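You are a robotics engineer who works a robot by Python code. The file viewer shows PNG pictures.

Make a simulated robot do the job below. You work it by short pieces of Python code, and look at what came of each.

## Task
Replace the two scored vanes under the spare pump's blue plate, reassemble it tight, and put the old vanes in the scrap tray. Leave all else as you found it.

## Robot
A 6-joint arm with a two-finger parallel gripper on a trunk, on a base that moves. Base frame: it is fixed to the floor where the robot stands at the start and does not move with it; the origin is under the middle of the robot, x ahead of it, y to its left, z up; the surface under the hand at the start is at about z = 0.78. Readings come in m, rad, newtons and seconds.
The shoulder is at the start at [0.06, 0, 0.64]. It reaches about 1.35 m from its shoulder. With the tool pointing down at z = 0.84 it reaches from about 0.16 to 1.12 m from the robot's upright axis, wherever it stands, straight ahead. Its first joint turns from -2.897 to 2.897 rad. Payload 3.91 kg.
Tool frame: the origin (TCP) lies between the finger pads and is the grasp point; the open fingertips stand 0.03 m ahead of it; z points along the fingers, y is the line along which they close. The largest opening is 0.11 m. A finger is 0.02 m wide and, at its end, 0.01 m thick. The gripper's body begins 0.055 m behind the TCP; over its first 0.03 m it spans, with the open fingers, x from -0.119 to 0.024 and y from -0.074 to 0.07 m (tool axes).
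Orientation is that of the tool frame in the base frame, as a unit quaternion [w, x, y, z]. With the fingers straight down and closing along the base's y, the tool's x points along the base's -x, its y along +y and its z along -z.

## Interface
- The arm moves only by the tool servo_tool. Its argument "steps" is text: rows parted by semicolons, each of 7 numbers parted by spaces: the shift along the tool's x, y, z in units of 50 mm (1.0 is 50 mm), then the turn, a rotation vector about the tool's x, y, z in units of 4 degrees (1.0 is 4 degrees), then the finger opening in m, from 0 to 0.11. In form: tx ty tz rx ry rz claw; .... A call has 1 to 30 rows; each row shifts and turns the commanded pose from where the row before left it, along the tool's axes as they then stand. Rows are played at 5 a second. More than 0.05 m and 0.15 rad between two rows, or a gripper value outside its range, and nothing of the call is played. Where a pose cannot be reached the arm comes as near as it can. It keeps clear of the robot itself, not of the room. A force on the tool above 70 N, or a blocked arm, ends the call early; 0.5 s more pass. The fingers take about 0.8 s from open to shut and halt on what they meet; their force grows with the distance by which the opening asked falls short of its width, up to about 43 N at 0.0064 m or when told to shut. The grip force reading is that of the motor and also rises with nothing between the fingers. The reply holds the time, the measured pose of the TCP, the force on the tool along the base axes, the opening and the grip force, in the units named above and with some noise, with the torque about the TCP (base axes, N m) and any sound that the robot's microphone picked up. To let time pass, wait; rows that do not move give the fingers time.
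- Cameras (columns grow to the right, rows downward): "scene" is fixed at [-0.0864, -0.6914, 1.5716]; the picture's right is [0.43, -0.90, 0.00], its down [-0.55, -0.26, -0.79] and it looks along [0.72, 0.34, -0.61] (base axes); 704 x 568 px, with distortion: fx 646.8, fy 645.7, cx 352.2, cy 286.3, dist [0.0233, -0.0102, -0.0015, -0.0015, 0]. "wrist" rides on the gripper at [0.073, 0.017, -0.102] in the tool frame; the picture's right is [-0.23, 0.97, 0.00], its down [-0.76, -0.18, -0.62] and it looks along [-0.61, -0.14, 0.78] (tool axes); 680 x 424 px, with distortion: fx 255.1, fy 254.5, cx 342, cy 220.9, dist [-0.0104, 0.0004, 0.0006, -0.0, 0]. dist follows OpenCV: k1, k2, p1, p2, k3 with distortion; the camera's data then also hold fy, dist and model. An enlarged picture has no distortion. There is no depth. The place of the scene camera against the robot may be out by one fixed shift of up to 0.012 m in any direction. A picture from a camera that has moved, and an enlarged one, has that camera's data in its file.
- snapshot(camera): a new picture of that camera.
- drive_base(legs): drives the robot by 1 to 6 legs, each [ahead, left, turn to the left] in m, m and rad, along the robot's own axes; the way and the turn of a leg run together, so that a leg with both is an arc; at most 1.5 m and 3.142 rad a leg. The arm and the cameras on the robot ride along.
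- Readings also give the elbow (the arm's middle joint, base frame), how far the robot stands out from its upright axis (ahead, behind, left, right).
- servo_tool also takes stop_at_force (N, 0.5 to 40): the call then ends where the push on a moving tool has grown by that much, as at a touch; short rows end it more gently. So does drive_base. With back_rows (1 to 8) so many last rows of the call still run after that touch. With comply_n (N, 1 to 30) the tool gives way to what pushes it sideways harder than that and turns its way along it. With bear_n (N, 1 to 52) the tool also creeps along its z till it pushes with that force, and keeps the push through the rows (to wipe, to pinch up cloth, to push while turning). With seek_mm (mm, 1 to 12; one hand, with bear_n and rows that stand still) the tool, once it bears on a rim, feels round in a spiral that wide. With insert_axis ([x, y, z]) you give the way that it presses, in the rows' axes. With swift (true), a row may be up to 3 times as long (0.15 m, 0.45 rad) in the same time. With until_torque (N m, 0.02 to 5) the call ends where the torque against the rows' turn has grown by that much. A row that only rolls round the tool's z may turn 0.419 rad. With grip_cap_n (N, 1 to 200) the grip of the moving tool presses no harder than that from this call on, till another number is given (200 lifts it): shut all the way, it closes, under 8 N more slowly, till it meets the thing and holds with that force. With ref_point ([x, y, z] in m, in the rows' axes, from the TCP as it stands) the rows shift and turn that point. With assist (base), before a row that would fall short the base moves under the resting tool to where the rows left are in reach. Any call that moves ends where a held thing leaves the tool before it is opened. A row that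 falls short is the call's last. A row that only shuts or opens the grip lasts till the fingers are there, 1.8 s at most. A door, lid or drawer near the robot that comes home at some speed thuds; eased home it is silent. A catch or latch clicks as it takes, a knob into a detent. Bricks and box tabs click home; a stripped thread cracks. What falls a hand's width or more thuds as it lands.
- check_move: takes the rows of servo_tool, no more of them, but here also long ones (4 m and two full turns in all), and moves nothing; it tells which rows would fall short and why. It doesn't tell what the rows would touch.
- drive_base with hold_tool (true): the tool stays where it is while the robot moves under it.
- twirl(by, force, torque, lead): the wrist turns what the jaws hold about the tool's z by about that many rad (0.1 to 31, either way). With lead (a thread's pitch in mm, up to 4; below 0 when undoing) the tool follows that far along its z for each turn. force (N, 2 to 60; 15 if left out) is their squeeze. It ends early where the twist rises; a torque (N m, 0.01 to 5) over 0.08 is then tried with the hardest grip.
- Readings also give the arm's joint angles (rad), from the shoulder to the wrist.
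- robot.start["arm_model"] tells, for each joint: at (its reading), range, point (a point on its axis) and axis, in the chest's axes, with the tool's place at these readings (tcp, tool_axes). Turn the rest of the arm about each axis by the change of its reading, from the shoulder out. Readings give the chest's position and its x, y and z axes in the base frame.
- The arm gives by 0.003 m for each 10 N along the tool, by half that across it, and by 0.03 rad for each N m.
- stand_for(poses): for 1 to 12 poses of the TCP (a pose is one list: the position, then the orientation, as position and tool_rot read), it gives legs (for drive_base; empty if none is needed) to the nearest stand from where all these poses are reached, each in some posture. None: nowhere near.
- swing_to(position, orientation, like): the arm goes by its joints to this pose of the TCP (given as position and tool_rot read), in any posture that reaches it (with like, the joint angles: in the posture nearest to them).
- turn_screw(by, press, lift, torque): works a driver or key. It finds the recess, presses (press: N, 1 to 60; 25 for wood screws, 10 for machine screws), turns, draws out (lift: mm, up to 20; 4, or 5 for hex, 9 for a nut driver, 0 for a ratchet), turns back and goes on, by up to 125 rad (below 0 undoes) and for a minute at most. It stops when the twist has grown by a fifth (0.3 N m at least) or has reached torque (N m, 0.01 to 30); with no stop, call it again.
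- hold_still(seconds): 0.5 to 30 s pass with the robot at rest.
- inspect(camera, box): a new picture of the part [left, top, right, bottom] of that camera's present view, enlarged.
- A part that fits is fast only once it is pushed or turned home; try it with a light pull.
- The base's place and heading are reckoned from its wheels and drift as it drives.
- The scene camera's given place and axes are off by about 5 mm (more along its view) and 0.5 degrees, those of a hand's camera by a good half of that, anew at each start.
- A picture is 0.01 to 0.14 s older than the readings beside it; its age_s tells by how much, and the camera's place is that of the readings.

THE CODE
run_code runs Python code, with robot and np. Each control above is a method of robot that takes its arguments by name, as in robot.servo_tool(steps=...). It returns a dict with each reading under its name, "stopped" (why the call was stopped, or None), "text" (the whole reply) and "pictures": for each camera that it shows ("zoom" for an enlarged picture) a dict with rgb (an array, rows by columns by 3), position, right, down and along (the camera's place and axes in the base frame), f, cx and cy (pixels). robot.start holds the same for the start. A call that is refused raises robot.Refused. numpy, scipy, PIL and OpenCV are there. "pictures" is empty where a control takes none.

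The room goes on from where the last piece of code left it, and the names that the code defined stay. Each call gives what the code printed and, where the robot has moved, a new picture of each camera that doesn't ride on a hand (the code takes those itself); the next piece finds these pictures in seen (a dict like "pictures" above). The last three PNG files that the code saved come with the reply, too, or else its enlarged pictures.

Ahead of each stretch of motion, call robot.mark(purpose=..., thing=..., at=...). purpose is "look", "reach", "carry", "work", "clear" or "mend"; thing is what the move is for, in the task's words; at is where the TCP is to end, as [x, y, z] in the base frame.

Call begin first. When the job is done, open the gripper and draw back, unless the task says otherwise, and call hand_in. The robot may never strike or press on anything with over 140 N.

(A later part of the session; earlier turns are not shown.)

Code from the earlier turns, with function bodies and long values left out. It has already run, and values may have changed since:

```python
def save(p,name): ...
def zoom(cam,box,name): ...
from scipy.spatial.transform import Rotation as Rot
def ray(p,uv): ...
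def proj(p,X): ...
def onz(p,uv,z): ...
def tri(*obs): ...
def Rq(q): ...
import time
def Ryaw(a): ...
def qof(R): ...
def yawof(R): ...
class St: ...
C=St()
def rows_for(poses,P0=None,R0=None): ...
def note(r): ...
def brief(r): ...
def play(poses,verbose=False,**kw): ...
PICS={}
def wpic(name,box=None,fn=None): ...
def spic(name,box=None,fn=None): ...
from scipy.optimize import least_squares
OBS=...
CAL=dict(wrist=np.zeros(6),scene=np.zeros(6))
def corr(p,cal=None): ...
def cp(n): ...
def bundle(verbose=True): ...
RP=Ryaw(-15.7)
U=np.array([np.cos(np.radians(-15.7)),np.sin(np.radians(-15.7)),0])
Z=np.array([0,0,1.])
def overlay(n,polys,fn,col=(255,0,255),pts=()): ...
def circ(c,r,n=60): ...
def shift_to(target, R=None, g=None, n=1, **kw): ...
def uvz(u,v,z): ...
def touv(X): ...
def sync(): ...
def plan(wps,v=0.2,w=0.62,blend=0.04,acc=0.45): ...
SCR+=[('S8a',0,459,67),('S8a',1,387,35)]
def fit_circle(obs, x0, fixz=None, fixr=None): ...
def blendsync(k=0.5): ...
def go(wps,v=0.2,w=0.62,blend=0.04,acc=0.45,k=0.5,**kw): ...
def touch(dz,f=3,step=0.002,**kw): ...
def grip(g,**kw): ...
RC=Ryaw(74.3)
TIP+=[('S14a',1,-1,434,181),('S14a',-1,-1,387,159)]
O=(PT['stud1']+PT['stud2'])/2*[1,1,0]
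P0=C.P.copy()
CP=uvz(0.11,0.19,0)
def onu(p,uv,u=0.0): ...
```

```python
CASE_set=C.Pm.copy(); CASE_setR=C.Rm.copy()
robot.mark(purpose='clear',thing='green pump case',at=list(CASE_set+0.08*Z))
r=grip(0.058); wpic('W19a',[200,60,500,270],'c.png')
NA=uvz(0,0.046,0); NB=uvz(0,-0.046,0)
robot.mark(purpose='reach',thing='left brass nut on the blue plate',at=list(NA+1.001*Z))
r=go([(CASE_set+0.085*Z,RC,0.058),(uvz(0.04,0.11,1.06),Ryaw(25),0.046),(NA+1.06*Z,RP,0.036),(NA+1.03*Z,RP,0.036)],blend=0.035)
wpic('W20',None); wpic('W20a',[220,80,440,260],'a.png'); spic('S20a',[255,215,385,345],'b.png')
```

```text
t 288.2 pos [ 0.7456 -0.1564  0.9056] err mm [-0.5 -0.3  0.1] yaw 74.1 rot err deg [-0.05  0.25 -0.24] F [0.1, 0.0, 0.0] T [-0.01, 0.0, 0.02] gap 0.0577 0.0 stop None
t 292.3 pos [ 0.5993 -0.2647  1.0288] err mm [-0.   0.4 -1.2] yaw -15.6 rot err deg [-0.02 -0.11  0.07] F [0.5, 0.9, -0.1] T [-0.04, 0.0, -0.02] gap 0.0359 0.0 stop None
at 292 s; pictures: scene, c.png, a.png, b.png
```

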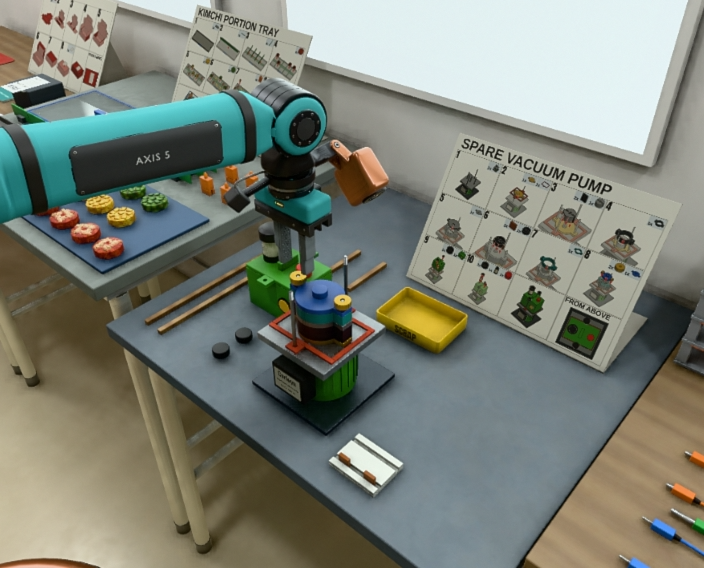

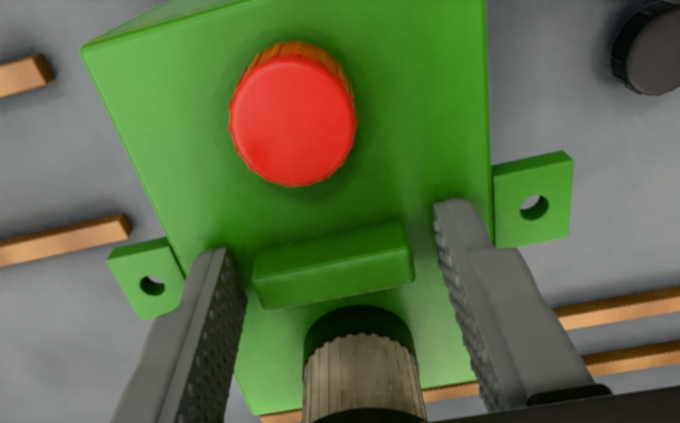

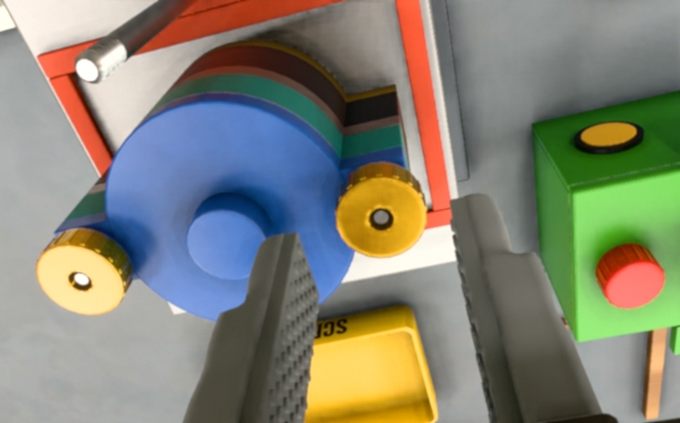

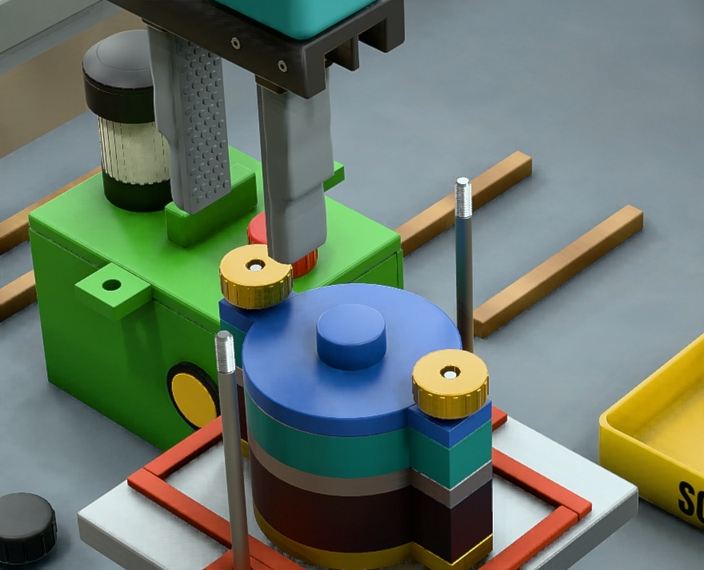

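```python
OBS['nutA']=[('W20a',380,219),('S18b',174,108)]
OBS['nutB']=[('W20a',79,280),('S18c',352,211),('S18b',534,308)]
OBS['boss']=[('W20a',226,243),('S18b',350,222)]
OBS['stud1']+=[('W20a',87,69),('W15a',548,227),('S18b',114,239),('S20a',223,335)]
OBS['stud2']+=[('W15a',141,308),('S20a',463,181)]
OBS['gk++']=[('W20a',452,223)]; del OBS['gk++']
OBS['fl2+']=[('W20a',455,261),('W10a',215,212)]; del OBS['fl2+']
OBS['c4'].append(('W15a',79,47)); OBS['lug1-'].append(('W15a',573,159)); OBS['lug2-'].append(('W15a',106,260))
SCR+=[('S20a',0,283,66),('S20a',1,236,43),('S16a',3,282,180),('S16a',2,333,149)]
TIP+=[('S20a',1,1,193,214),('S20a',-1,1,230,192)]
POFF={}
def pkey(p): return tuple(np.round(p['P'],4))
def corr(p,cal=None,poff=None):
    d=(cal or CAL)[p['cam']]
    M=np.c_[p['right'],p['down'],p['along']]; U_,_,Vt=np.linalg.svd(M); M=U_@Vt
    q=dict(p); pos=np.array(p['position'])+M@d[:3]; M2=M@Rot.from_rotvec(d[3:]).as_matrix()
    e=(POFF if poff is None else poff).get(pkey(p)) if 'P' in p else None
    if e is not None:
        Re=Rot.from_rotvec(e[3:]).as_matrix(); q['P']=p['P']+e[:3]; q['R']=Re@p['R']
        if p['cam']=='wrist': pos=q['P']+Re@(pos-p['P']); M2=Re@M2
    q['position']=pos; q['right'],q['down'],q['along']=M2.T; return q
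def bundle(verbose=True,sp=0.0004,sr=0.002):
    names=list(OBS); X0=[tri(*[(cp(n),(u,v)) for n,u,v in OBS[k]])[0] for k in names]
    used=set([o[0] for k in names for o in OBS[k]]+[o[0] for o in SCR+TIP])
    keys=sorted(set([pkey(PICS[n]) for n in used if PICS[n]['cam']=='wrist']+[pkey(PICS[o[0]]) for o in SCR+TIP])); nk=6*len(keys)
    x0=np.r_[CAL['wrist'],CAL['scene'],[0.023,0.046,0.025,-0.064,0.0],[0.01,0,0.03],np.ravel([POFF.get(k,np.zeros(6)) for k in keys]),np.ravel(X0)]
    def res(x,lab=False):
        cal=dict(wrist=x[:6],scene=x[6:12]); sx,a,b,sz,y0=x[12:17]; w,e,zt=x[17:20]; E=x[20:20+nk].reshape(-1,6); X=x[20+nk:].reshape(-1,3)
        po=dict(zip(keys,E)); cs={n:corr(PICS[n],cal,po) for n in used}; out=[];L=[]
        def add(n,Xw,u,v,l,s=1):
            p=cs[n]; sig=1.3*s if 'dist' not in p else 0.8*s
            sig=np.hypot(sig,0.0002*p['f']/np.linalg.norm(Xw-p['position']))
            out.extend((proj(p,Xw)[0]-[u,v])/sig); L.append((l,n))
        for k,Xk in zip(names,X):
            for n,u,v in OBS[k]: add(n,Xk,u,v,k)
        for n,i,u,v in SCR: add(n,cs[n]['P']+cs[n]['R']@[sx,y0+[-a,-b,b,a][i],sz],u,v,'scr%d'%i,0.7)
        for n,s1,s2,u,v in TIP: add(n,cs[n]['P']+cs[n]['R']@[s1*w,s2*(PICS[n]['gap']/2+e),zt],u,v,'tip%d%d'%(s1,s2),1.5)
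        if lab: return np.array(out).reshape(-1,2),L
        return np.r_[out,x[:3]/0.003,x[3:6]/0.006,x[6:9]/0.009,x[9:12]/0.009,(w-0.01)/0.001,e/0.0015,(zt-0.03)/0.0007,y0/0.0005,(E/np.r_[[sp]*3,[sr]*3]).ravel()]
    s=least_squares(res,x0,loss='soft_l1',x_scale=0.001,max_nfev=25); x=s.x
    CAL['wrist']=x[:6].copy(); CAL['scene']=x[6:12].copy(); POFF.update(dict(zip(keys,x[20:20+nk].reshape(-1,6).copy())))
    sd=np.sqrt(np.diag(np.linalg.inv(s.jac.T@s.jac)))
    PT={k:v for k,v in zip(names,x[20+nk:].reshape(-1,3))}
    print('wrist',x[:3]*1e3,np.degrees(x[3:6]),'sd',sd[:3]*1e3,np.degrees(sd[3:6]));print('scene',x[6:9]*1e3,np.degrees(x[9:12]));print('tool',x[12:20]*1e3)
    rr,L=res(x,True); print('rms',np.sqrt((rr**2).mean()),[(l,np.round(r,1)) for l,r in zip(L,rr) if np.abs(r).max()>2.5])
    if verbose:
        for k in keys: print(np.array(k),np.round(POFF[k][:3]*1e3,2),np.round(np.degrees(POFF[k][3:]),2))
        for i,k in enumerate(names): print(k,PT[k],touv(PT[k]),np.round(sd[20+nk+3*i:23+nk+3*i]*1e3,1))
    return PT
t0=time.time(); PT=bundle(); print(time.time()-t0)
```

```text
wrist [-2.1275 -1.5336  1.766 ] [ 0.02   -0.2639 -0.0849] sd [0.3188 0.542  0.6791] [0.1083 0.1026 0.0842]
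scene [0.009  3.9178 7.4013] [ 0.2492 -0.4072  0.33  ]
tool [ 22.9485  46.0288  25.2628 -64.1882   0.1607   9.4251   0.9129  29.8271]
rms 0.7412374018134332 [(('knob2', 'S2a'), array([-0.4,  3.6])), (('tip1-1', 'W2a'), array([4.3, 0.1])), (('tip11', 'W2a'), array([ 4.6, -0.1])), (('tip-1-1', 'S14a'), array([2.9, 0.5]))]
[ 0.5331 -0.2922  1.03  ] [ 0.12 -0.34 -0.7 ] [ 0.1   0.15 -0.02]
[ 0.5333 -0.2969  1.1256] [-0.05  0.15  0.02] [0.01 0.09 0.  ]
[ 0.5693 -0.1165  0.8268] [-0.1   0.08 -0.05] [-0.01 -0.01 -0.03]
[ 0.5874 -0.3092  1.0765] [ 0.72 -1.15  0.6 ] [-0.02 -0.02  0.04]
[ 0.5887 -0.3094  1.0259] [0.1  0.46 0.09] [0.01 0.   0.01]
[ 0.5891 -0.3092  1.0259] [0.06 0.27 0.33] [-0.03  0.02 -0.01]
[0.596  0.0072 1.1875] [-0.02  0.02  0.03] [-0.01 -0.05 -0.03]
[ 0.5993 -0.2647  1.0288] [ 0.08 -0.36 -0.08] [-0.09 -0.16  0.06]
[ 0.6416 -0.3248  1.0588] [-0.17 -0.22  0.08] [-0.05 -0.03 -0.02]
[ 0.6434 -0.3239  1.03  ] [-1.58  0.68 -0.49] [ 0.03  0.01 -0.03]
hA [ 0.4165 -0.4761  0.791 ] [-0.1189 -0.2066  0.791 ] [0.6 0.6 1.1]
hB [ 0.4395 -0.3943  0.7908] [-0.1188 -0.1216  0.7908] [0.6 0.5 1.1]
hC [ 0.4641 -0.4895  0.7909] [-0.0695 -0.2066  0.7909] [0.6 0.6 1.1]
hD [ 0.4875 -0.4083  0.7911] [-0.0689 -0.1221  0.7911] [0.6 0.5 1.1]
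hE [ 0.4812 -0.4941  0.7912] [-0.0517 -0.2064  0.7912] [0.6 0.6 1.1]
hF [ 0.5042 -0.413   0.7916] [-0.0515 -0.1221  0.7916] [0.6 0.5 1.2]
hG [ 0.4567 -0.3991  0.791 ] [-0.101  -0.1216  0.791 ] [0.6 0.5 1.1]
hH [ 0.4717 -0.4915  0.791 ] [-0.0616 -0.2064  0.791 ] [0.6 0.6 1.1]
knob1 [ 0.5315 -0.2934  1.0123] [-0.0576  0.0004  1.0123] [0.4 0.4 0.9]
red [ 0.5762 -0.35    1.0117] [ 0.0007 -0.0419  1.0117] [0.4 0.4 0.9]
knob2 [ 0.643  -0.3251  1.0125] [0.0583 0.0001 1.0125] [0.6 0.4 1. ]
c1 [ 0.5259 -0.3595  0.9928] [-0.0451 -0.0647  0.9928] [0.4 0.4 0.9]
c2 [ 0.5633 -0.233   0.9896] [-0.0434  0.0671  0.9896] [0.6 0.5 1.2]
c4 [ 0.6146 -0.3845  0.9926] [ 0.047  -0.0648  0.9926] [0.4 0.4 1. ]
tab- [ 0.5192 -0.302   0.9003] [-0.0672 -0.0112  0.9003] [0.4 0.4 1.1]
tab+ [ 0.526  -0.2795  0.9003] [-0.0667  0.0123  0.9003] [0.5 0.4 1.3]
fl- [ 0.5005 -0.3584  0.897 ] [-0.0699 -0.0705  0.897 ] [0.5 0.6 1.2]
fl+ [ 0.5387 -0.2214  0.8969] [-0.0702  0.0717  0.8969] [0.5 0.5 1.1]
base+ [ 0.5302 -0.2052  0.7882] [-0.0828  0.085   0.7882] [0.8 0.7 1.6]
base- [ 0.4837 -0.3674  0.7907] [-0.0837 -0.0837  0.7907] [0.6 0.6 1.2]
st1 [ 0.8642 -0.0233  0.7891] [0.1896 0.3505 0.7891] [2.8 1.7 2.7]
st2 [ 0.8561 -0.0606  0.7861] [0.1918 0.3123 0.7861] [2.5 1.5 2.6]
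st3 [ 0.8476 -0.1698  0.7853] [0.2132 0.205  0.7853] [2.9 1.2 3.6]
hd+ [ 0.6099 -0.3102  1.011 ] [0.0224 0.0055 1.011 ] [0.5 0.4 0.9]
hd- [ 0.607  -0.3204  1.0111] [ 0.0223 -0.0052  1.0111] [0.5 0.4 0.9]
stud1 [ 0.5324 -0.2932  1.0057] [-0.0568  0.0009  1.0057] [0.3 0.3 0.8]
stud2 [ 0.6433 -0.3253  1.0063] [ 0.0586 -0.0001  1.0063] [0.7 0.5 1.1]
lug1- [ 0.5199 -0.3022  0.9942] [-0.0664 -0.0112  0.9942] [0.3 0.3 0.8]
lug1+ [ 0.5263 -0.2797  0.9939] [-0.0663  0.0123  0.9939] [0.3 0.3 0.9]
lug1b- [ 0.5198 -0.302   0.9863] [-0.0666 -0.0111  0.9863] [0.3 0.3 0.9]
lug2- [ 0.6492 -0.3393  0.9942] [ 0.0681 -0.0119  0.9942] [0.8 0.5 1.3]
lug2i- [ 0.629 -0.334  0.995] [ 0.0472 -0.0123  0.995 ] [0.7 0.5 1.2]
fl2- [ 0.6365 -0.3971  0.8977] [ 0.0715 -0.071   0.8977] [0.8 0.5 1.6]
base2- [ 0.6466 -0.4136  0.786 ] [ 0.0857 -0.0841  0.786 ] [1.  0.7 1.9]
nutA [ 0.6008 -0.2649  0.98  ] [0.0013 0.0466 0.98  ] [0.7 0.4 1. ]
nutB [ 0.5755 -0.3532  0.9795] [ 0.001  -0.0453  0.9795] [0.5 0.4 0.9]
boss [ 0.588  -0.309   0.9759] [0.001  0.0007 0.9759] [0.6 0.4 1. ]
14.034234523773193
at 292 s; pictures: none, as the robot has not moved
```

```python
HE=[]
for n,p in PICS.items():
    if p['cam']=='wrist':
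        M=np.c_[p['right'],p['down'],p['along']]
        HE.append((n,p['R'].T@(p['position']-p['P']),p['R'].T@M))
Rhe=Rot.from_matrix([h[2] for h in HE]).mean().as_matrix(); the=np.median([h[1] for h in HE],axis=0); print(the,Rhe)
for n,t,M in HE:
    p=PICS[n]; print(n,np.round((t-the)*1e3,2),np.round(np.degrees(Rot.from_matrix(M@Rhe.T).as_rotvec()),2),p['age_s'],np.round((p['P']-p.get('Pc',p['P']))*1e3,1))
```

```text
[ 0.0743  0.0171 -0.1018] [[-0.2261 -0.7623 -0.6065]
 [ 0.9741 -0.1769 -0.1408]
 [ 0.     -0.6226  0.7825]]
W0 [ 0.38  0.15 -0.04] [-0.01  0.09 -0.14] 0.05 [0. 0. 0.]
W0a [ 0.38  0.15 -0.04] [-0.01  0.09 -0.14] 0.05 [0. 0. 0.]
G2 [ 0.38  0.15 -0.04] [-0.01  0.09 -0.14] 0.05 [0. 0. 0.]
W0b [ 0.38  0.15 -0.04] [-0.01  0.09 -0.14] 0.05 [0. 0. 0.]
W0c [ 0.38  0.15 -0.04] [-0.01  0.09 -0.14] 0.05 [0. 0. 0.]
W1 [-0.17 -0.03 -0.37] [0.08 0.05 0.04] 0.051 [-0.7  0.1  0.6]
W1a [-0.17 -0.03 -0.37] [0.08 0.05 0.04] 0.051 [-0.7  0.1  0.6]
W1b [-0.17 -0.03 -0.37] [0.08 0.05 0.04] 0.051 [-0.7  0.1  0.6]
W1c [-0.17 -0.03 -0.37] [0.08 0.05 0.04] 0.051 [-0.7  0.1  0.6]
W1d [-0.17 -0.03 -0.37] [0.08 0.05 0.04] 0.051 [-0.7  0.1  0.6]
W2 [ 0.25 -1.64  0.71] [0.09 0.01 0.04] 0.039 [0.5 1.5 0. ]
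W2a [ 0.25 -1.64  0.71] [0.09 0.01 0.04] 0.039 [0.5 1.5 0. ]
W2b [ 0.25 -1.64  0.71] [0.09 0.01 0.04] 0.039 [0.5 1.5 0. ]
W3a [-0.32 -0.04 -0.72] [-0.05  0.03 -0.16] 0.034 [-0.3  1.3  2.7]
W4a [-1.11 -1.    1.37] [ 0.01 -0.08  0.12] 0.031 [ 0.1  0.4 11. ]
W5a [-0.73 -0.26  2.15] [0.05 0.12 0.06] 0.022 [ 0.5 -0.   0.8]
W6a [ 0.17 -1.14  0.15] [-0.01  0.07  0.19] 0.049 [0. 0. 0.]
W7a [-1.12 -0.97  0.77] [-0.11 -0.09 -0.02] 0.051 [ 0.2 -1.   0.7]
W8 [0.49 0.25 0.97] [ 0.03 -0.16  0.07] 0.036 [-1.5 -0.5 -1.2]
W8a [0.49 0.25 0.97] [ 0.03 -0.16  0.07] 0.036 [-1.5 -0.5 -1.2]
tmp [0.55 0.12 0.97] [ 0.02 -0.17  0.07] 0.048 [-1.4 -0.4 -1.2]
W9a [-1.81 -1.02  0.04] [ 0.06 -0.01  0.09] 0.043 [-0.   0.7  1. ]
W10a [-0.52 -0.59 -0.96] [0.09 0.13 0.11] 0.038 [0. 0. 0.]
W11a [-1.09  1.57  0.75] [-0.17 -0.02  0.14] 0.043 [0. 0. 0.]
W12a [-0.54 -0.33 -0.57] [ 0.02  0.02 -0.01] 0.028 [-1.8 -0.1 -1.7]
W13a [-2.09 -0.8  -0.67] [ 0.14 -0.07  0.17] 0.037 [-0.8  0.1 -0.1]
W14 [-2.01  0.    1.4 ] [-0.06  0.05 -0.01] 0.027 [-0.4 -0.3  1.5]
W14a [-2.01  0.    1.4 ] [-0.06  0.05 -0.01] 0.027 [-0.4 -0.3  1.5]
W14b [-2.01  0.    1.4 ] [-0.06  0.05 -0.01] 0.027 [-0.4 -0.3  1.5]
W14c [-2.01  0.    1.4 ] [-0.06  0.05 -0.01] 0.027 [-0.4 -0.3  1.5]
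W14d [-2.01  0.    1.4 ] [-0.06  0.05 -0.01] 0.027 [-0.4 -0.3  1.5]
W15a [ 0.35  0.77 -0.72] [-0.05 -0.03 -0.01] 0.031 [ 1.8  0.  -0.6]
W16 [ 0.26  0.97 -0.24] [ 0.03 -0.03 -0.08] 0.05 [ 2.2  0.2 -0.6]
W16a [ 0.26  0.97 -0.24] [ 0.03 -0.03 -0.08] 0.05 [ 2.2  0.2 -0.6]
W16b [ 0.26  0.97 -0.24] [ 0.03 -0.03 -0.08] 0.05 [ 2.2  0.2 -0.6]
W16c [ 0.26  0.97 -0.24] [ 0.03 -0.03 -0.08] 0.05 [ 2.2  0.2 -0.6]
W17 [ 0.6   0.73 -2.21] [-0.05 -0.15 -0.09] 0.04 [1.  0.7 0.3]
W17a [ 0.6   0.73 -2.21] [-0.05 -0.15 -0.09] 0.04 [1.  0.7 0.3]
W18a [-1.97 -0.22  0.27] [-0.03 -0.06 -0.16] 0.043 [0. 0. 0.]
W19a [-2.16 -0.2   0.27] [-0.03 -0.01 -0.14] 0.036 [-0.5 -0.3  0.1]
W20 [0.79 0.61 0.42] [-0.16 -0.01  0.18] 0.052 [-0.   0.4 -1.2]
W20a [0.79 0.61 0.42] [-0.16 -0.01  0.18] 0.052 [-0.   0.4 -1.2]
at 292 s; pictures: none, as the robot has not moved
```

```python
stops={}
for n,t,M in HE: stops.setdefault(pkey(PICS[n]),(t,M))
the=np.mean([v[0] for v in stops.values()],axis=0); Rhe=Rot.from_matrix([v[1] for v in stops.values()]).mean().as_matrix(); print(the,np.std([v[0] for v in stops.values()],axis=0))
def camtool(p):
    M=np.c_[p['right'],p['down'],p['along']]; R=Rot.from_matrix(M@Rhe.T).as_matrix(); return np.array(p['position'])-R@the,R
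def avgpose(P1,R1,P2,R2): return (P1+P2)/2,Rot.from_matrix([R1,R2]).mean().as_matrix()
def rigid(p):
    if p['cam']=='wrist':
        p['position']=p['P']+p['R']@the; p['right'],p['down'],p['along']=(p['R']@Rhe).T
best={}
for n,p in PICS.items():
    if p['cam']=='wrist' and pkey(p) not in best: best[pkey(p)]=avgpose(p['P'],p['R'],*camtool(p))
for n,p in PICS.items():
    p['Praw']=p['P'].copy()
    if pkey(p) in best: p['P'],p['R']=best[pkey(p)]
    rigid(p)
POFF.clear()
C.hist=[]
def note(r):
    C.last=r; C.Pr=np.array(r['position'],float); C.Rr=Rq(r['tool_rot'])
    Pc,Rc=camtool(robot.inspect(camera='wrist',box=[300,180,380,230])['pictures']['zoom'])
    C.Pm,C.Rm=avgpose(C.Pr,C.Rr,Pc,Rc); C.Pcam=Pc
def wpic(name,box=None,fn=None):
    p=robot.snapshot(camera='wrist')['pictures']['wrist'] if box is None else robot.inspect(camera='wrist',box=box)['pictures']['zoom']
    p=dict(p); p['P']=C.Pm.copy(); p['R']=C.Rm.copy(); p['cam']='wrist'; p['Pc']=C.P.copy(); p['Rc']=C.R.copy(); p['gap']=C.last['finger_gap']; rigid(p); PICS[name]=p
    if fn: save(p,fn)
    return p
C.Pm,C.Rm=PICS['W20']['P'].copy(),PICS['W20']['R'].copy()
def brief(r):
    e=Rot.from_matrix(C.Rm@C.R.T).as_rotvec(); C.hist.append((C.P.copy(),C.R.copy(),C.Pr.copy(),C.Pcam.copy(),r['joint angles'],r['stopped']))
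    print('t',r['time'],'pos',C.Pm,'uvz',touv(C.Pm),'err mm',np.round((C.Pr-C.P)*1e3,1),np.round((C.Pcam-C.P)*1e3,1),'yaw %.1f'%yawof(C.Rm),'rot err',np.round(np.degrees(e),2),'F',r['force'],'T',r['torque'],'gap',r['finger_gap'],r['finger_force'],'stop',r['stopped'])
def play(poses,verbose=False,**kw):
    for i in range(0,len(poses),30):
        ch=poses[i:i+30]
        r=robot.servo_tool(steps=rows_for(ch),**kw); note(r)
        C.P,C.R,C.g=ch[-1][0].copy(),ch[-1][1].copy(),ch[-1][2]
        brief(r)
        known=('time','position','tool_rot','force','torque','finger_','joint','elbow','robot x','stands','chest','stopped')
        extra=[l for l in r['text'].split('\n') if not l.startswith(known)]
        if extra: print(extra)
        if r['stopped']:
            # the commanded pose stays on the rows' line
            d=ch[-1][0]-ch[0][0] if len(ch)>1 else None
            if d is not None and np.linalg.norm(d)>1e-6 and 'row\'s line' in r['stopped'] and np.linalg.norm(np.cross(d/np.linalg.norm(d),ch[len(ch)//2][0]-ch[0][0]))<1e-4:
                d/=np.linalg.norm(d); C.P=C.P+d*((C.Pm-C.P)@d)
            else: C.P=C.Pm.copy()
            break
    return r
PT=bundle(sp=0.0006,sr=0.0013)
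```

```text
[ 0.0737  0.017  -0.1016] [0.001  0.0008 0.0009]
wrist [-2.1626 -2.3912  1.0983] [-0.1003 -0.2632 -0.1074] sd [0.3044 0.538  0.6952] [0.1039 0.1028 0.0827]
scene [0.2203 4.7031 6.758 ] [ 0.2847 -0.4104  0.2446]
tool [ 23.0889  46.0111  25.2601 -64.2735  -0.048    9.49     0.9336  29.8474]
rms 0.5727728221418475 [(('knob2', 'S2a'), array([-0.5,  4. ]))]
[ 0.5325 -0.2929  1.0297] [-0.52 -0.72  0.19] [ 0.01  0.05 -0.01]
[ 0.5331 -0.2969  1.1258] [-0.13 -0.01 -0.28] [-0.02  0.03 -0.01]
[ 0.5692 -0.1166  0.8257] [-0.    0.34  0.26] [-0.    0.   -0.01]
[ 0.5874 -0.3085  1.0758] [ 1.16 -0.22  0.15] [ 0.01 -0.01  0.02]
[ 0.5881 -0.3097  1.0263] [-0.01  0.71  0.3 ] [0. 0. 0.]
[ 0.5884 -0.3094  1.0261] [-0.02  0.38  0.25] [-0.01  0.   -0.  ]
[0.5955 0.0075 1.1875] [-0.08  0.23 -0.39] [ 0.01 -0.05  0.01]
[ 0.5987 -0.2641  1.0286] [ 0.48 -0.51 -0.53] [-0.   -0.02  0.  ]
[ 0.6413 -0.3246  1.0585] [ 0.19 -0.33  0.2 ] [-0.01 -0.01 -0.01]
[ 0.6439 -0.3246  1.0301] [-0.76  0.06 -0.27] [ 0.01  0.   -0.01]
hA [ 0.4171 -0.4765  0.79  ] [-0.1182 -0.2068  0.79  ] [0.7 0.7 1.2]
hB [ 0.4401 -0.3946  0.7898] [-0.1183 -0.1218  0.7898] [0.6 0.6 1.1]
hC [ 0.4646 -0.4899  0.7901] [-0.0688 -0.2068  0.7901] [0.7 0.7 1.2]
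hD [ 0.488  -0.4086  0.7902] [-0.0683 -0.1222  0.7902] [0.6 0.6 1.1]
hE [ 0.4817 -0.4946  0.7904] [-0.0511 -0.2067  0.7904] [0.7 0.7 1.2]
hF [ 0.5048 -0.4134  0.7907] [-0.0509 -0.1223  0.7907] [0.7 0.6 1.2]
hG [ 0.4572 -0.3994  0.79  ] [-0.1005 -0.1217  0.79  ] [0.6 0.6 1.1]
hH [ 0.4723 -0.4919  0.7902] [-0.0609 -0.2067  0.7902] [0.7 0.7 1.2]
knob1 [ 0.5315 -0.2933  1.012 ] [-0.0576  0.0005  1.012 ] [0.4 0.4 0.9]
red [ 0.5763 -0.3501  1.0113] [ 0.0008 -0.042   1.0113] [0.5 0.4 0.9]
knob2 [ 0.6432 -0.325   1.0121] [0.0584 0.0002 1.0121] [0.6 0.4 1. ]
c1 [ 0.5259 -0.3597  0.9923] [-0.045  -0.0649  0.9923] [0.4 0.4 0.9]
c2 [ 0.5632 -0.233   0.989 ] [-0.0435  0.0671  0.989 ] [0.6 0.5 1.2]
c4 [ 0.6147 -0.3848  0.9923] [ 0.0472 -0.065   0.9923] [0.5 0.4 0.9]
tab- [ 0.5194 -0.302   0.8999] [-0.067  -0.0111  0.8999] [0.5 0.4 1.1]
tab+ [ 0.5262 -0.2794  0.8997] [-0.0665  0.0125  0.8997] [0.5 0.5 1.3]
fl- [ 0.5007 -0.3587  0.8963] [-0.0696 -0.0707  0.8963] [0.5 0.6 1.2]
fl+ [ 0.5389 -0.2214  0.8962] [-0.07    0.0717  0.8962] [0.6 0.5 1.2]
base+ [ 0.5307 -0.2053  0.7872] [-0.0822  0.085   0.7872] [0.8 0.7 1.7]
base- [ 0.4842 -0.3676  0.7898] [-0.0831 -0.0839  0.7898] [0.6 0.7 1.3]
st1 [ 0.8648 -0.0232  0.7888] [0.1901 0.3508 0.7888] [2.8 1.8 2.9]
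st2 [ 0.8566 -0.0605  0.7859] [0.1923 0.3126 0.7859] [2.6 1.6 2.7]
st3 [ 0.8482 -0.1699  0.7858] [0.2138 0.205  0.7858] [2.9 1.2 3.6]
hd+ [ 0.6101 -0.3102  1.0107] [0.0226 0.0055 1.0107] [0.5 0.4 0.9]
hd- [ 0.607  -0.3205  1.0108] [ 0.0224 -0.0052  1.0108] [0.5 0.4 0.9]
stud1 [ 0.5325 -0.2933  1.0054] [-0.0567  0.0008  1.0054] [0.4 0.4 0.8]
stud2 [ 0.6439 -0.3253  1.0057] [0.0592 0.0001 1.0057] [0.8 0.5 1.2]
lug1- [ 0.5199 -0.3022  0.9937] [-0.0664 -0.0112  0.9937] [0.4 0.4 0.8]
lug1+ [ 0.5264 -0.2794  0.9933] [-0.0663  0.0125  0.9933] [0.4 0.4 0.9]
lug1b- [ 0.5198 -0.3021  0.9858] [-0.0665 -0.0111  0.9858] [0.4 0.4 0.9]
lug2- [ 0.6497 -0.3394  0.9937] [ 0.0686 -0.0119  0.9937] [0.8 0.5 1.3]
lug2i- [ 0.6294 -0.3341  0.9945] [ 0.0477 -0.0123  0.9945] [0.7 0.5 1.2]
fl2- [ 0.637  -0.3972  0.8972] [ 0.072  -0.071   0.8972] [0.8 0.5 1.6]
base2- [ 0.6473 -0.4135  0.7851] [ 0.0864 -0.0838  0.7851] [1.  0.7 1.9]
nutA [ 0.6006 -0.2651  0.9799] [0.0013 0.0463 0.9799] [0.7 0.5 1. ]
nutB [ 0.5755 -0.3535  0.9794] [ 0.001  -0.0455  0.9794] [0.5 0.4 0.9]
boss [ 0.5879 -0.3092  0.9758] [0.001  0.0005 0.9758] [0.6 0.4 1. ]
at 292 s; pictures: none, as the robot has not moved
```

```python
O=np.array([0.5880,-0.3092,0]); NA=uvz(0,0.046,0); NB=uvz(0,-0.046,0); print(NA,NB)
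C.P=cp('W20')['P'].copy()
r=go([(NA+1.015*Z,RP,0.036),(NA+1.0*Z,RP,0.036)],v=0.08,k=0)
wpic('W21a',[260,110,430,250],'a.png'); spic('S21a',[265,235,345,315],'b.png')
def intool(n,uv,z):
    p=cp(n); return p['R'].T@(onz(p,uv,z)-p['P'])
```

```text
[ 0.6004 -0.2649  0.    ] [ 0.5756 -0.3535  0.    ]
t 293.3 pos [ 0.6    -0.2647  1.0012] uvz [-0.0005  0.0461  1.0012] err mm [-0.7  0.6  1.3] [-0.1 -0.2  1.2] yaw -15.7 rot err [-0.11 -0.17  0.04] F [0.2, -0.3, -1.3] T [0.0, -0.04, 0.03] gap 0.0359 0.0 stop None
at 293 s; pictures: scene, a.png, b.png
```

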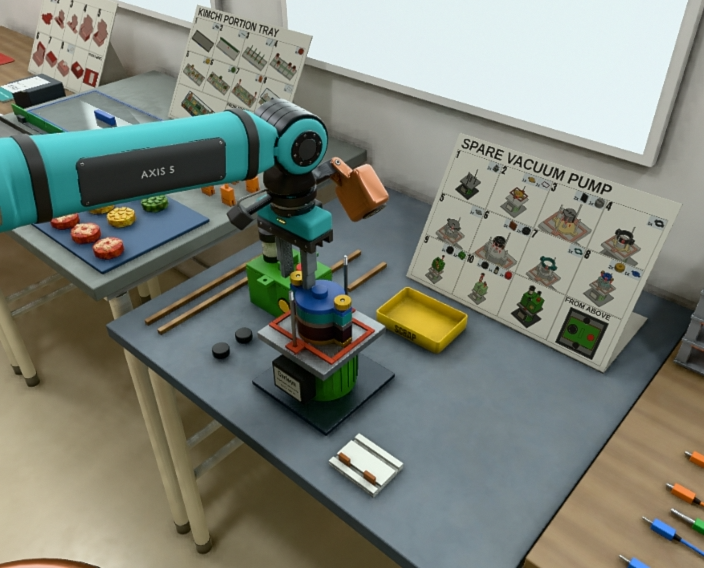

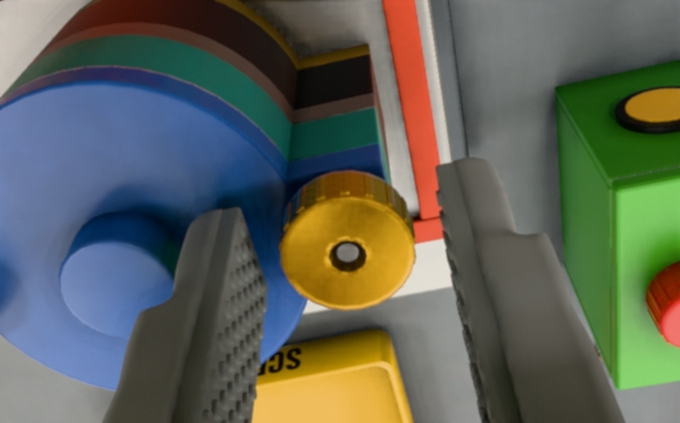

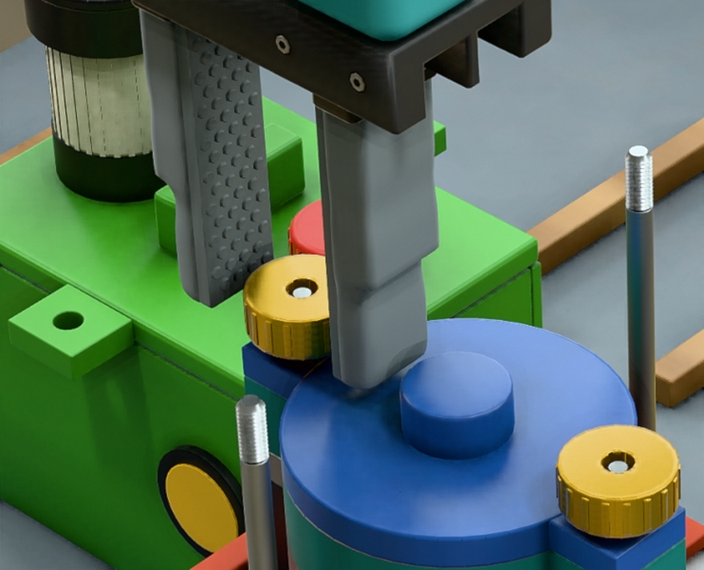

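```python
d=intool('W21a',(347,256),0.9797); print(d)
print(fit_circle({'W21a':[(279,252),(415,255),(347,310),(347,197)]},[0.6,-0.265,0.9797,0.012],fixz=0.9797))
if np.hypot(d[0],d[1])<0.0013:
    robot.mark(purpose='work',thing='left brass nut on the blue plate',at=list(NA+1.01*Z))
    r=robot.twirl(by=-31,force=30,lead=-1.0); note(r); sync(); print(r['text'])
    wpic('W22a',[260,110,430,250],'a.png'); spic('S22a',[265,235,345,315],'b.png')
```

```text
[-0.0007 -0.0002  0.0215]
(array([ 0.6008, -0.2652,  0.9797,  0.0125]), array([ 0.11,  0.11, -0.1 , -0.11,  0.  ,  0.  ]))
time: 366.4
position: [0.6, -0.2642, 1.0039]
tool_rot: [-0.007, 0.885, -0.465, 0.003]
force: [0.2, -0.5, -0.3]
mean force: [-0.06, 0.07, 0.22]
torque: [-0.02, 0.01, -0.01]
finger_gap: 0.0377
finger_force: 0.0
joint angles: [0.461, 0.003, 0.0, 1.691, 0.014, 1.438, -2.637]
elbow: [0.1041, -0.0207, 1.233]
robot x, y, heading: [-0.0008, 0.0006, -0.002]
stands out: [0.659, 0.305, 0.305, 0.362]
chest position: [0.0621, -0.0005, 0.639]
chest axes: [[1.0, 0.0, -0.0028], [0.0, 1.0, 0.0009], [0.0028, -0.0009, 1.0]]
fingers rolled: -18.151
strokes: 7
at 366 s; pictures: scene, a.png, b.png
```

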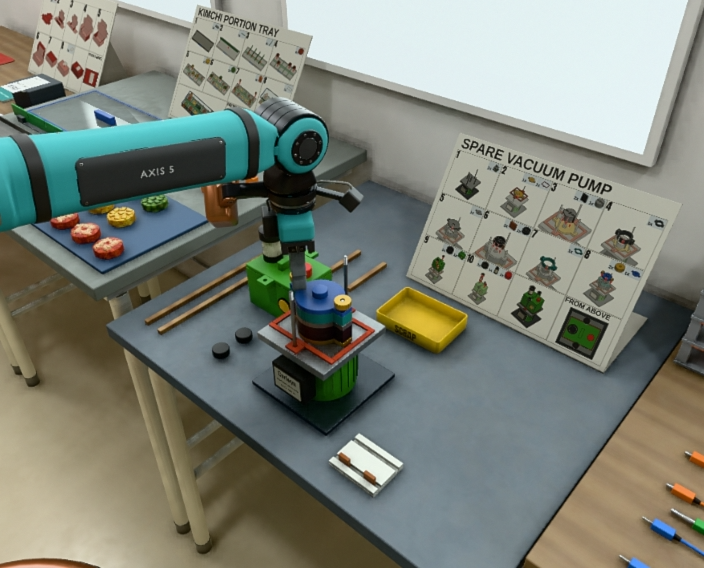

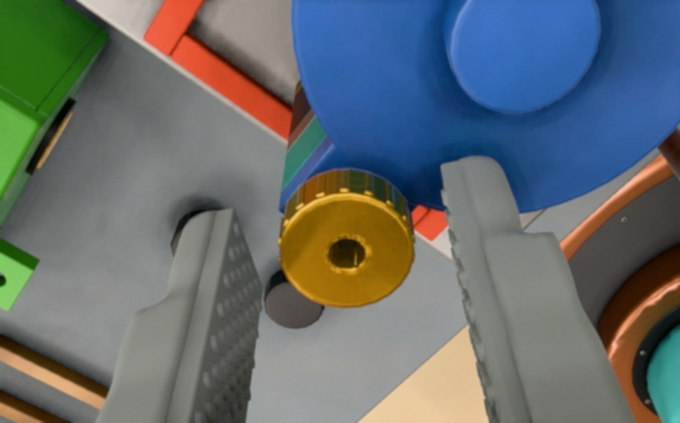

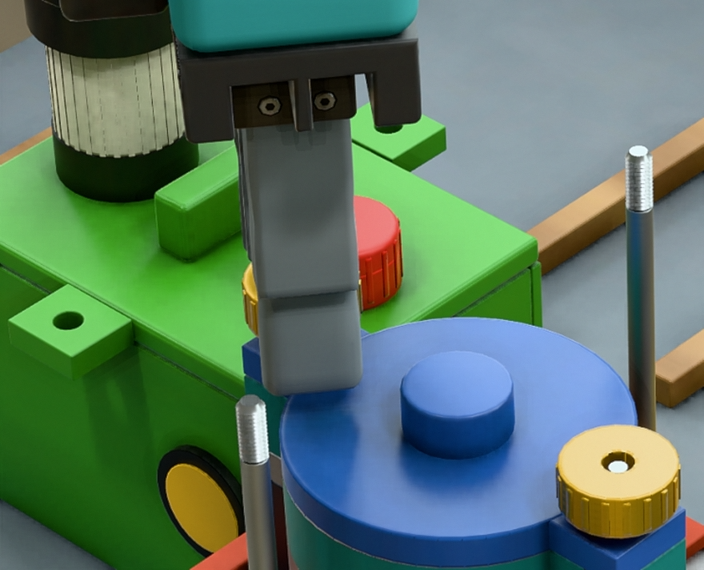

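```python
r=robot.twirl(by=-31,force=20,lead=-1.0); note(r); sync(); print(r['text'])
wpic('W23a',[260,110,430,250],'a.png'); spic('S23a',[265,235,345,315],'b.png')
```

```text
time: 428.1
position: [0.6008, -0.2647, 1.0097]
tool_rot: [0.011, -0.207, 0.978, 0.001]
force: [-0.2, 0.1, 0.0]
torque: [0.04, 0.01, 0.0]
finger_gap: 0.0233
finger_force: 21.2
joint angles: [0.463, 0.0, 0.0, 1.682, 0.016, 1.442, -0.881]
elbow: [0.0994, -0.0236, 1.2326]
robot x, y, heading: [-0.0008, 0.0006, -0.002]
stands out: [0.744, 0.305, 0.305, 0.327]
chest position: [0.0621, -0.0005, 0.639]
chest axes: [[1.0, 0.0, -0.0028], [0.0, 1.0, 0.0009], [0.0028, -0.0009, 1.0]]
fingers rolled: -10.786
strokes: 6
stopped: it has come off its thread and is still held
at 428 s; pictures: scene, a.png, b.png
```

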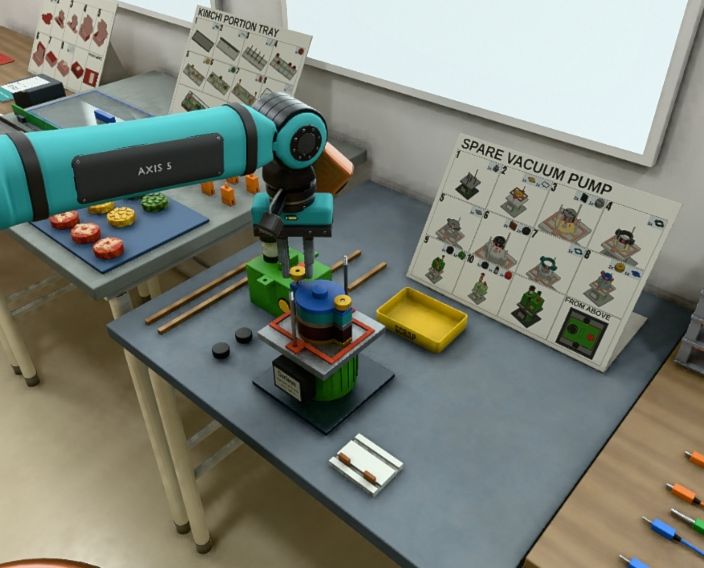

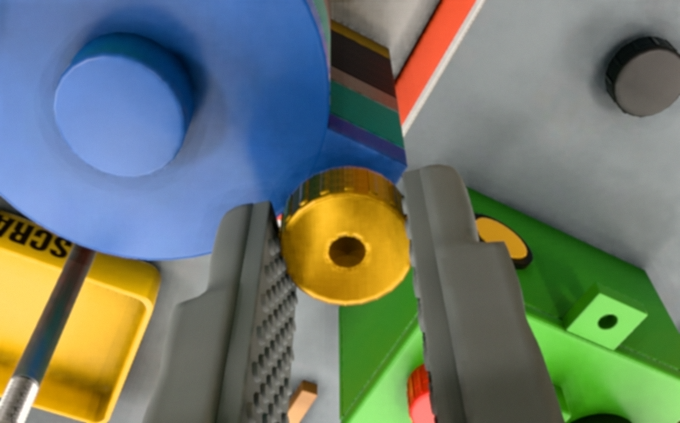

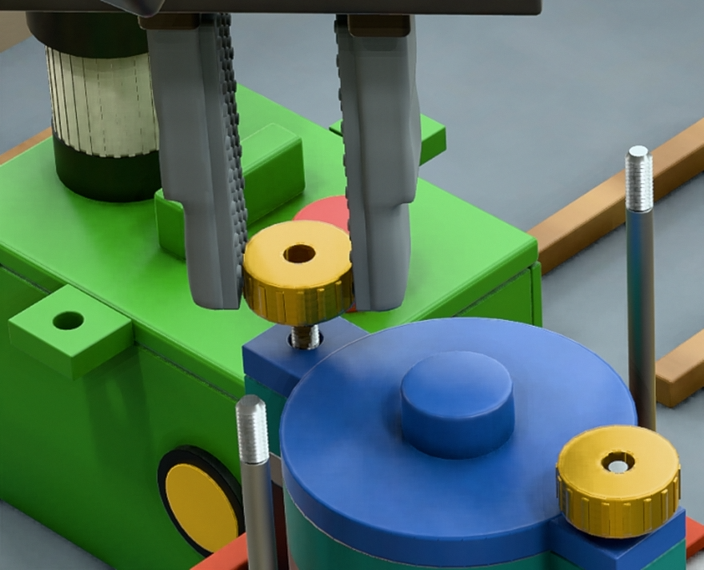

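```python
C.g=0.0; NA_off=C.Pm.copy(); NPA=uvz(0.0,-0.19,0)
robot.mark(purpose='carry',thing='left brass nut',at=list(NPA+0.818*Z))
r=go([(C.Pm*[1,1,0]+1.05*Z,Ryaw(yawof(C.Rm)),0.0,0.08),(NPA+1.05*Z,RP,0.0),(NPA+0.86*Z,RP,0.0),(NPA+0.826*Z,RP,0.0,0.1)],blend=0.06,grip_cap_n=20)
r=touch(0.018,f=2.5,step=0.0015); NPA_set=C.Pm.copy()
wpic('W24a',[260,110,430,250],'a.png'); spic('S24a',[370,370,450,440],'b.png')
```

```text
t 431.9 pos [ 0.5365 -0.4917  0.8271] uvz [-0.0002 -0.1896  0.8271] err mm [-0.1  0.5  1.1] [-0.1  0.3  1.2] yaw -15.6 rot err [-0.15  0.14  0.15] F [0.0, 0.2, -0.4] T [-0.02, 0.01, -0.01] gap 0.0233 20.6 stop None
t 434.3 pos [ 0.5359 -0.4914  0.8165] uvz [-0.0009 -0.1895  0.8165] err mm [-1.   0.3  8.8] [-0.4  1.   8.2] yaw -15.6 rot err [-0.08  0.11  0.15] F [-0.8, -1.1, -0.5] T [-0.03, 0.02, 0.01] gap 0.0233 20.4 stop stopped in row 10: the force on the tool changed by as much as was asked; the commanded pose now lies on the row's line, as far along as the tool got
at 434 s; pictures: scene, a.png, b.png
```

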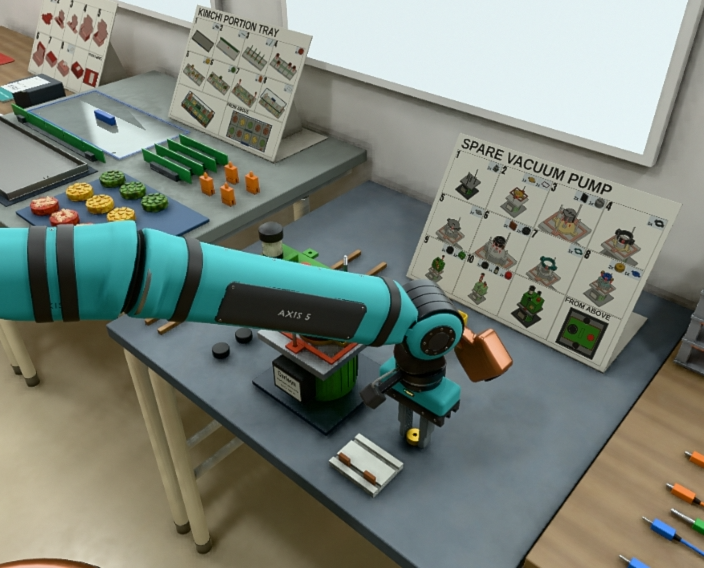

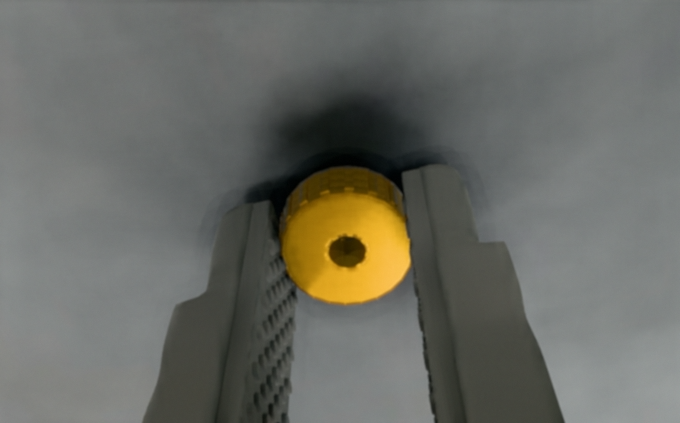

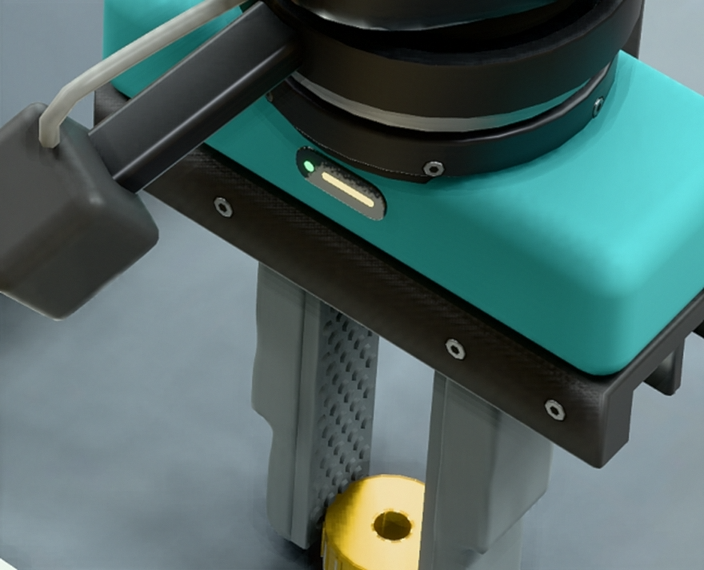

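```python
SCR+=[('S24a',0,555,410),('S24a',1,455,349),('S24a',2,224,207)]
robot.mark(purpose='clear',thing='left brass nut',at=list(NPA_set+0.05*Z))
r=grip(0.036); wpic('W25a',[260,110,430,250],'c.png')
robot.mark(purpose='reach',thing='right brass nut on the blue plate',at=list(NB+1.0*Z))
r=go([(NPA_set*[1,1,0]+1.045*Z,RP,0.036),(NB+1.045*Z,RP,0.036),(NB+1.0*Z,RP,0.036,0.08)],blend=0.03)
wpic('W26a',[260,110,430,250],'a.png'); spic('S26a',[280,245,380,335],'b.png')
```

```text
t 434.8 pos [ 0.5363 -0.4914  0.8161] uvz [-0.0005 -0.1894  0.8161] err mm [-0.6  0.4 -0.2] [-0.   1.  -0.7] yaw -15.6 rot err [0.01 0.19 0.14] F [0.3, -0.1, -0.8] T [-0.04, -0.03, -0.01] gap 0.0354 0.0 stop None
['mean force: [-0.16, 0.22, -0.28]']
t 438.1 pos [ 0.5752 -0.3538  0.9983] uvz [-0.0002 -0.0464  0.9983] err mm [-0.6  0.5 -1.3] [-0.1 -1.1 -2.1] yaw -15.6 rot err [-0.01  0.18  0.11] F [-1.2, 0.4, -0.6] T [0.0, -0.02, 0.02] gap 0.0354 0.0 stop None
at 438 s; pictures: scene, c.png, a.png, b.png
```

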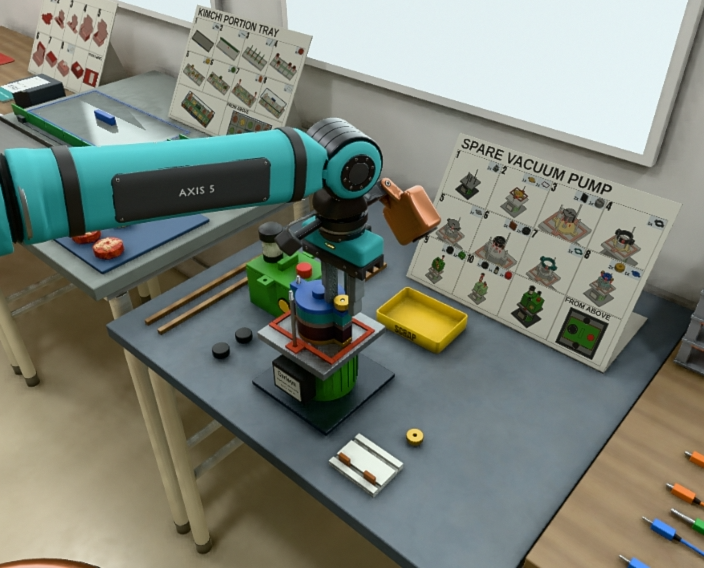

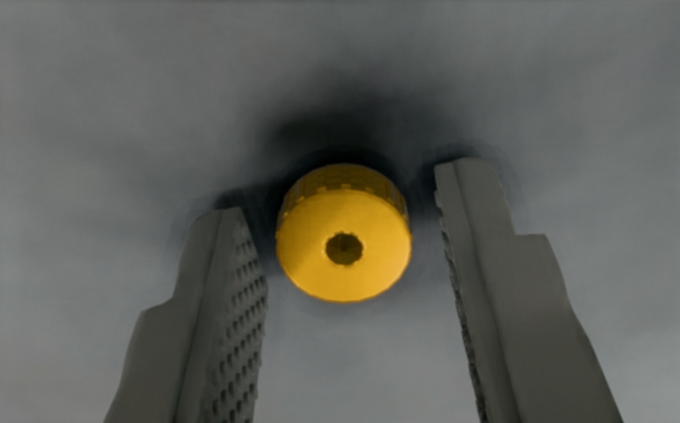

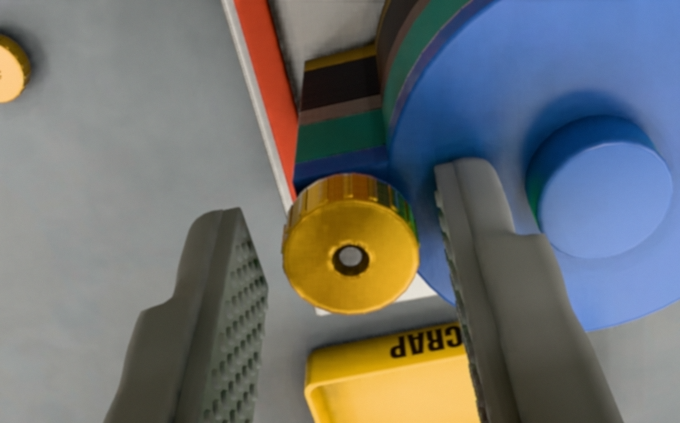

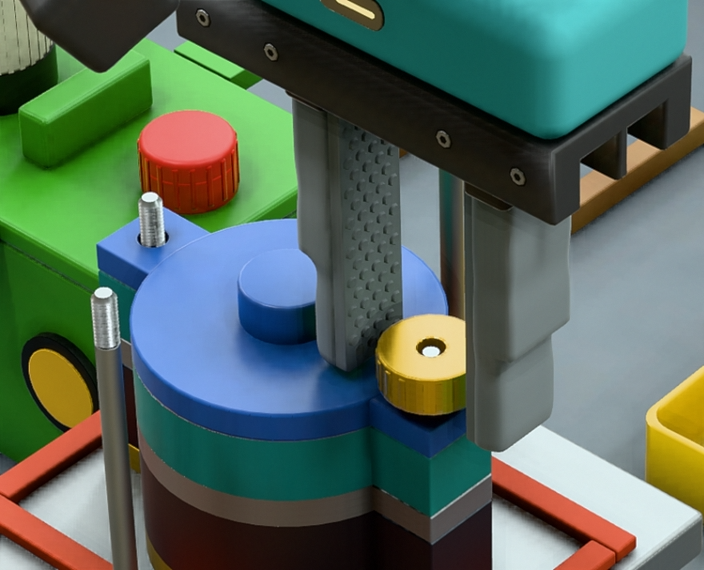

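```python
SCR+=[('S26a',0,517,176),('S26a',1,444,139),('S26a',2,270,52),('S26a',3,204,17)]
OBS['nutB'].append(('W26a',351,260)); OBS['nutA'].append(('W21a',347,256))
print(intool('W26a',(351,260),0.9797))
robot.mark(purpose='work',thing='right brass nut on the blue plate',at=list(NB+1.01*Z))
tot=0
for i in range(3):
    r=robot.twirl(by=-31,force=30 if i==0 else 20,lead=-1.0); note(r); sync(); print([l for l in r['text'].split('\n') if not l.startswith(('elbow','robot','stands','chest'))])
    if r['stopped']: break
wpic('W27a',[260,110,430,250],'a.png'); spic('S27a',[280,245,380,335],'b.png')
```

```text
[0.0001 0.0007 0.0186]
['time: 508.9', 'position: [0.5757, -0.3535, 1.0021]', 'tool_rot: [-0.006, 0.845, -0.535, -0.005]', 'force: [0.0, 0.2, -0.6]', 'mean force: [-0.37, 0.57, -0.4]', 'torque: [0.02, -0.01, -0.02]', 'finger_gap: 0.0381', 'finger_force: 0.0', 'joint angles: [0.606, 0.047, 0.0, 1.642, 0.012, 1.459, -2.62]', 'fingers rolled: -17.977', 'strokes: 7']
['time: 571.0', 'position: [0.5747, -0.354, 1.013]', 'tool_rot: [0.003, -0.126, 0.992, 0.007]', 'force: [-0.4, -0.3, 0.3]', 'torque: [0.0, -0.01, -0.02]', 'finger_gap: 0.0235', 'finger_force: 20.7', 'joint angles: [0.609, 0.045, 0.0, 1.628, 0.017, 1.47, -0.864]', 'fingers rolled: -10.804', 'strokes: 6', 'stopped: it has come off its thread and is still held']
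at 571 s; pictures: scene, a.png, b.png
```

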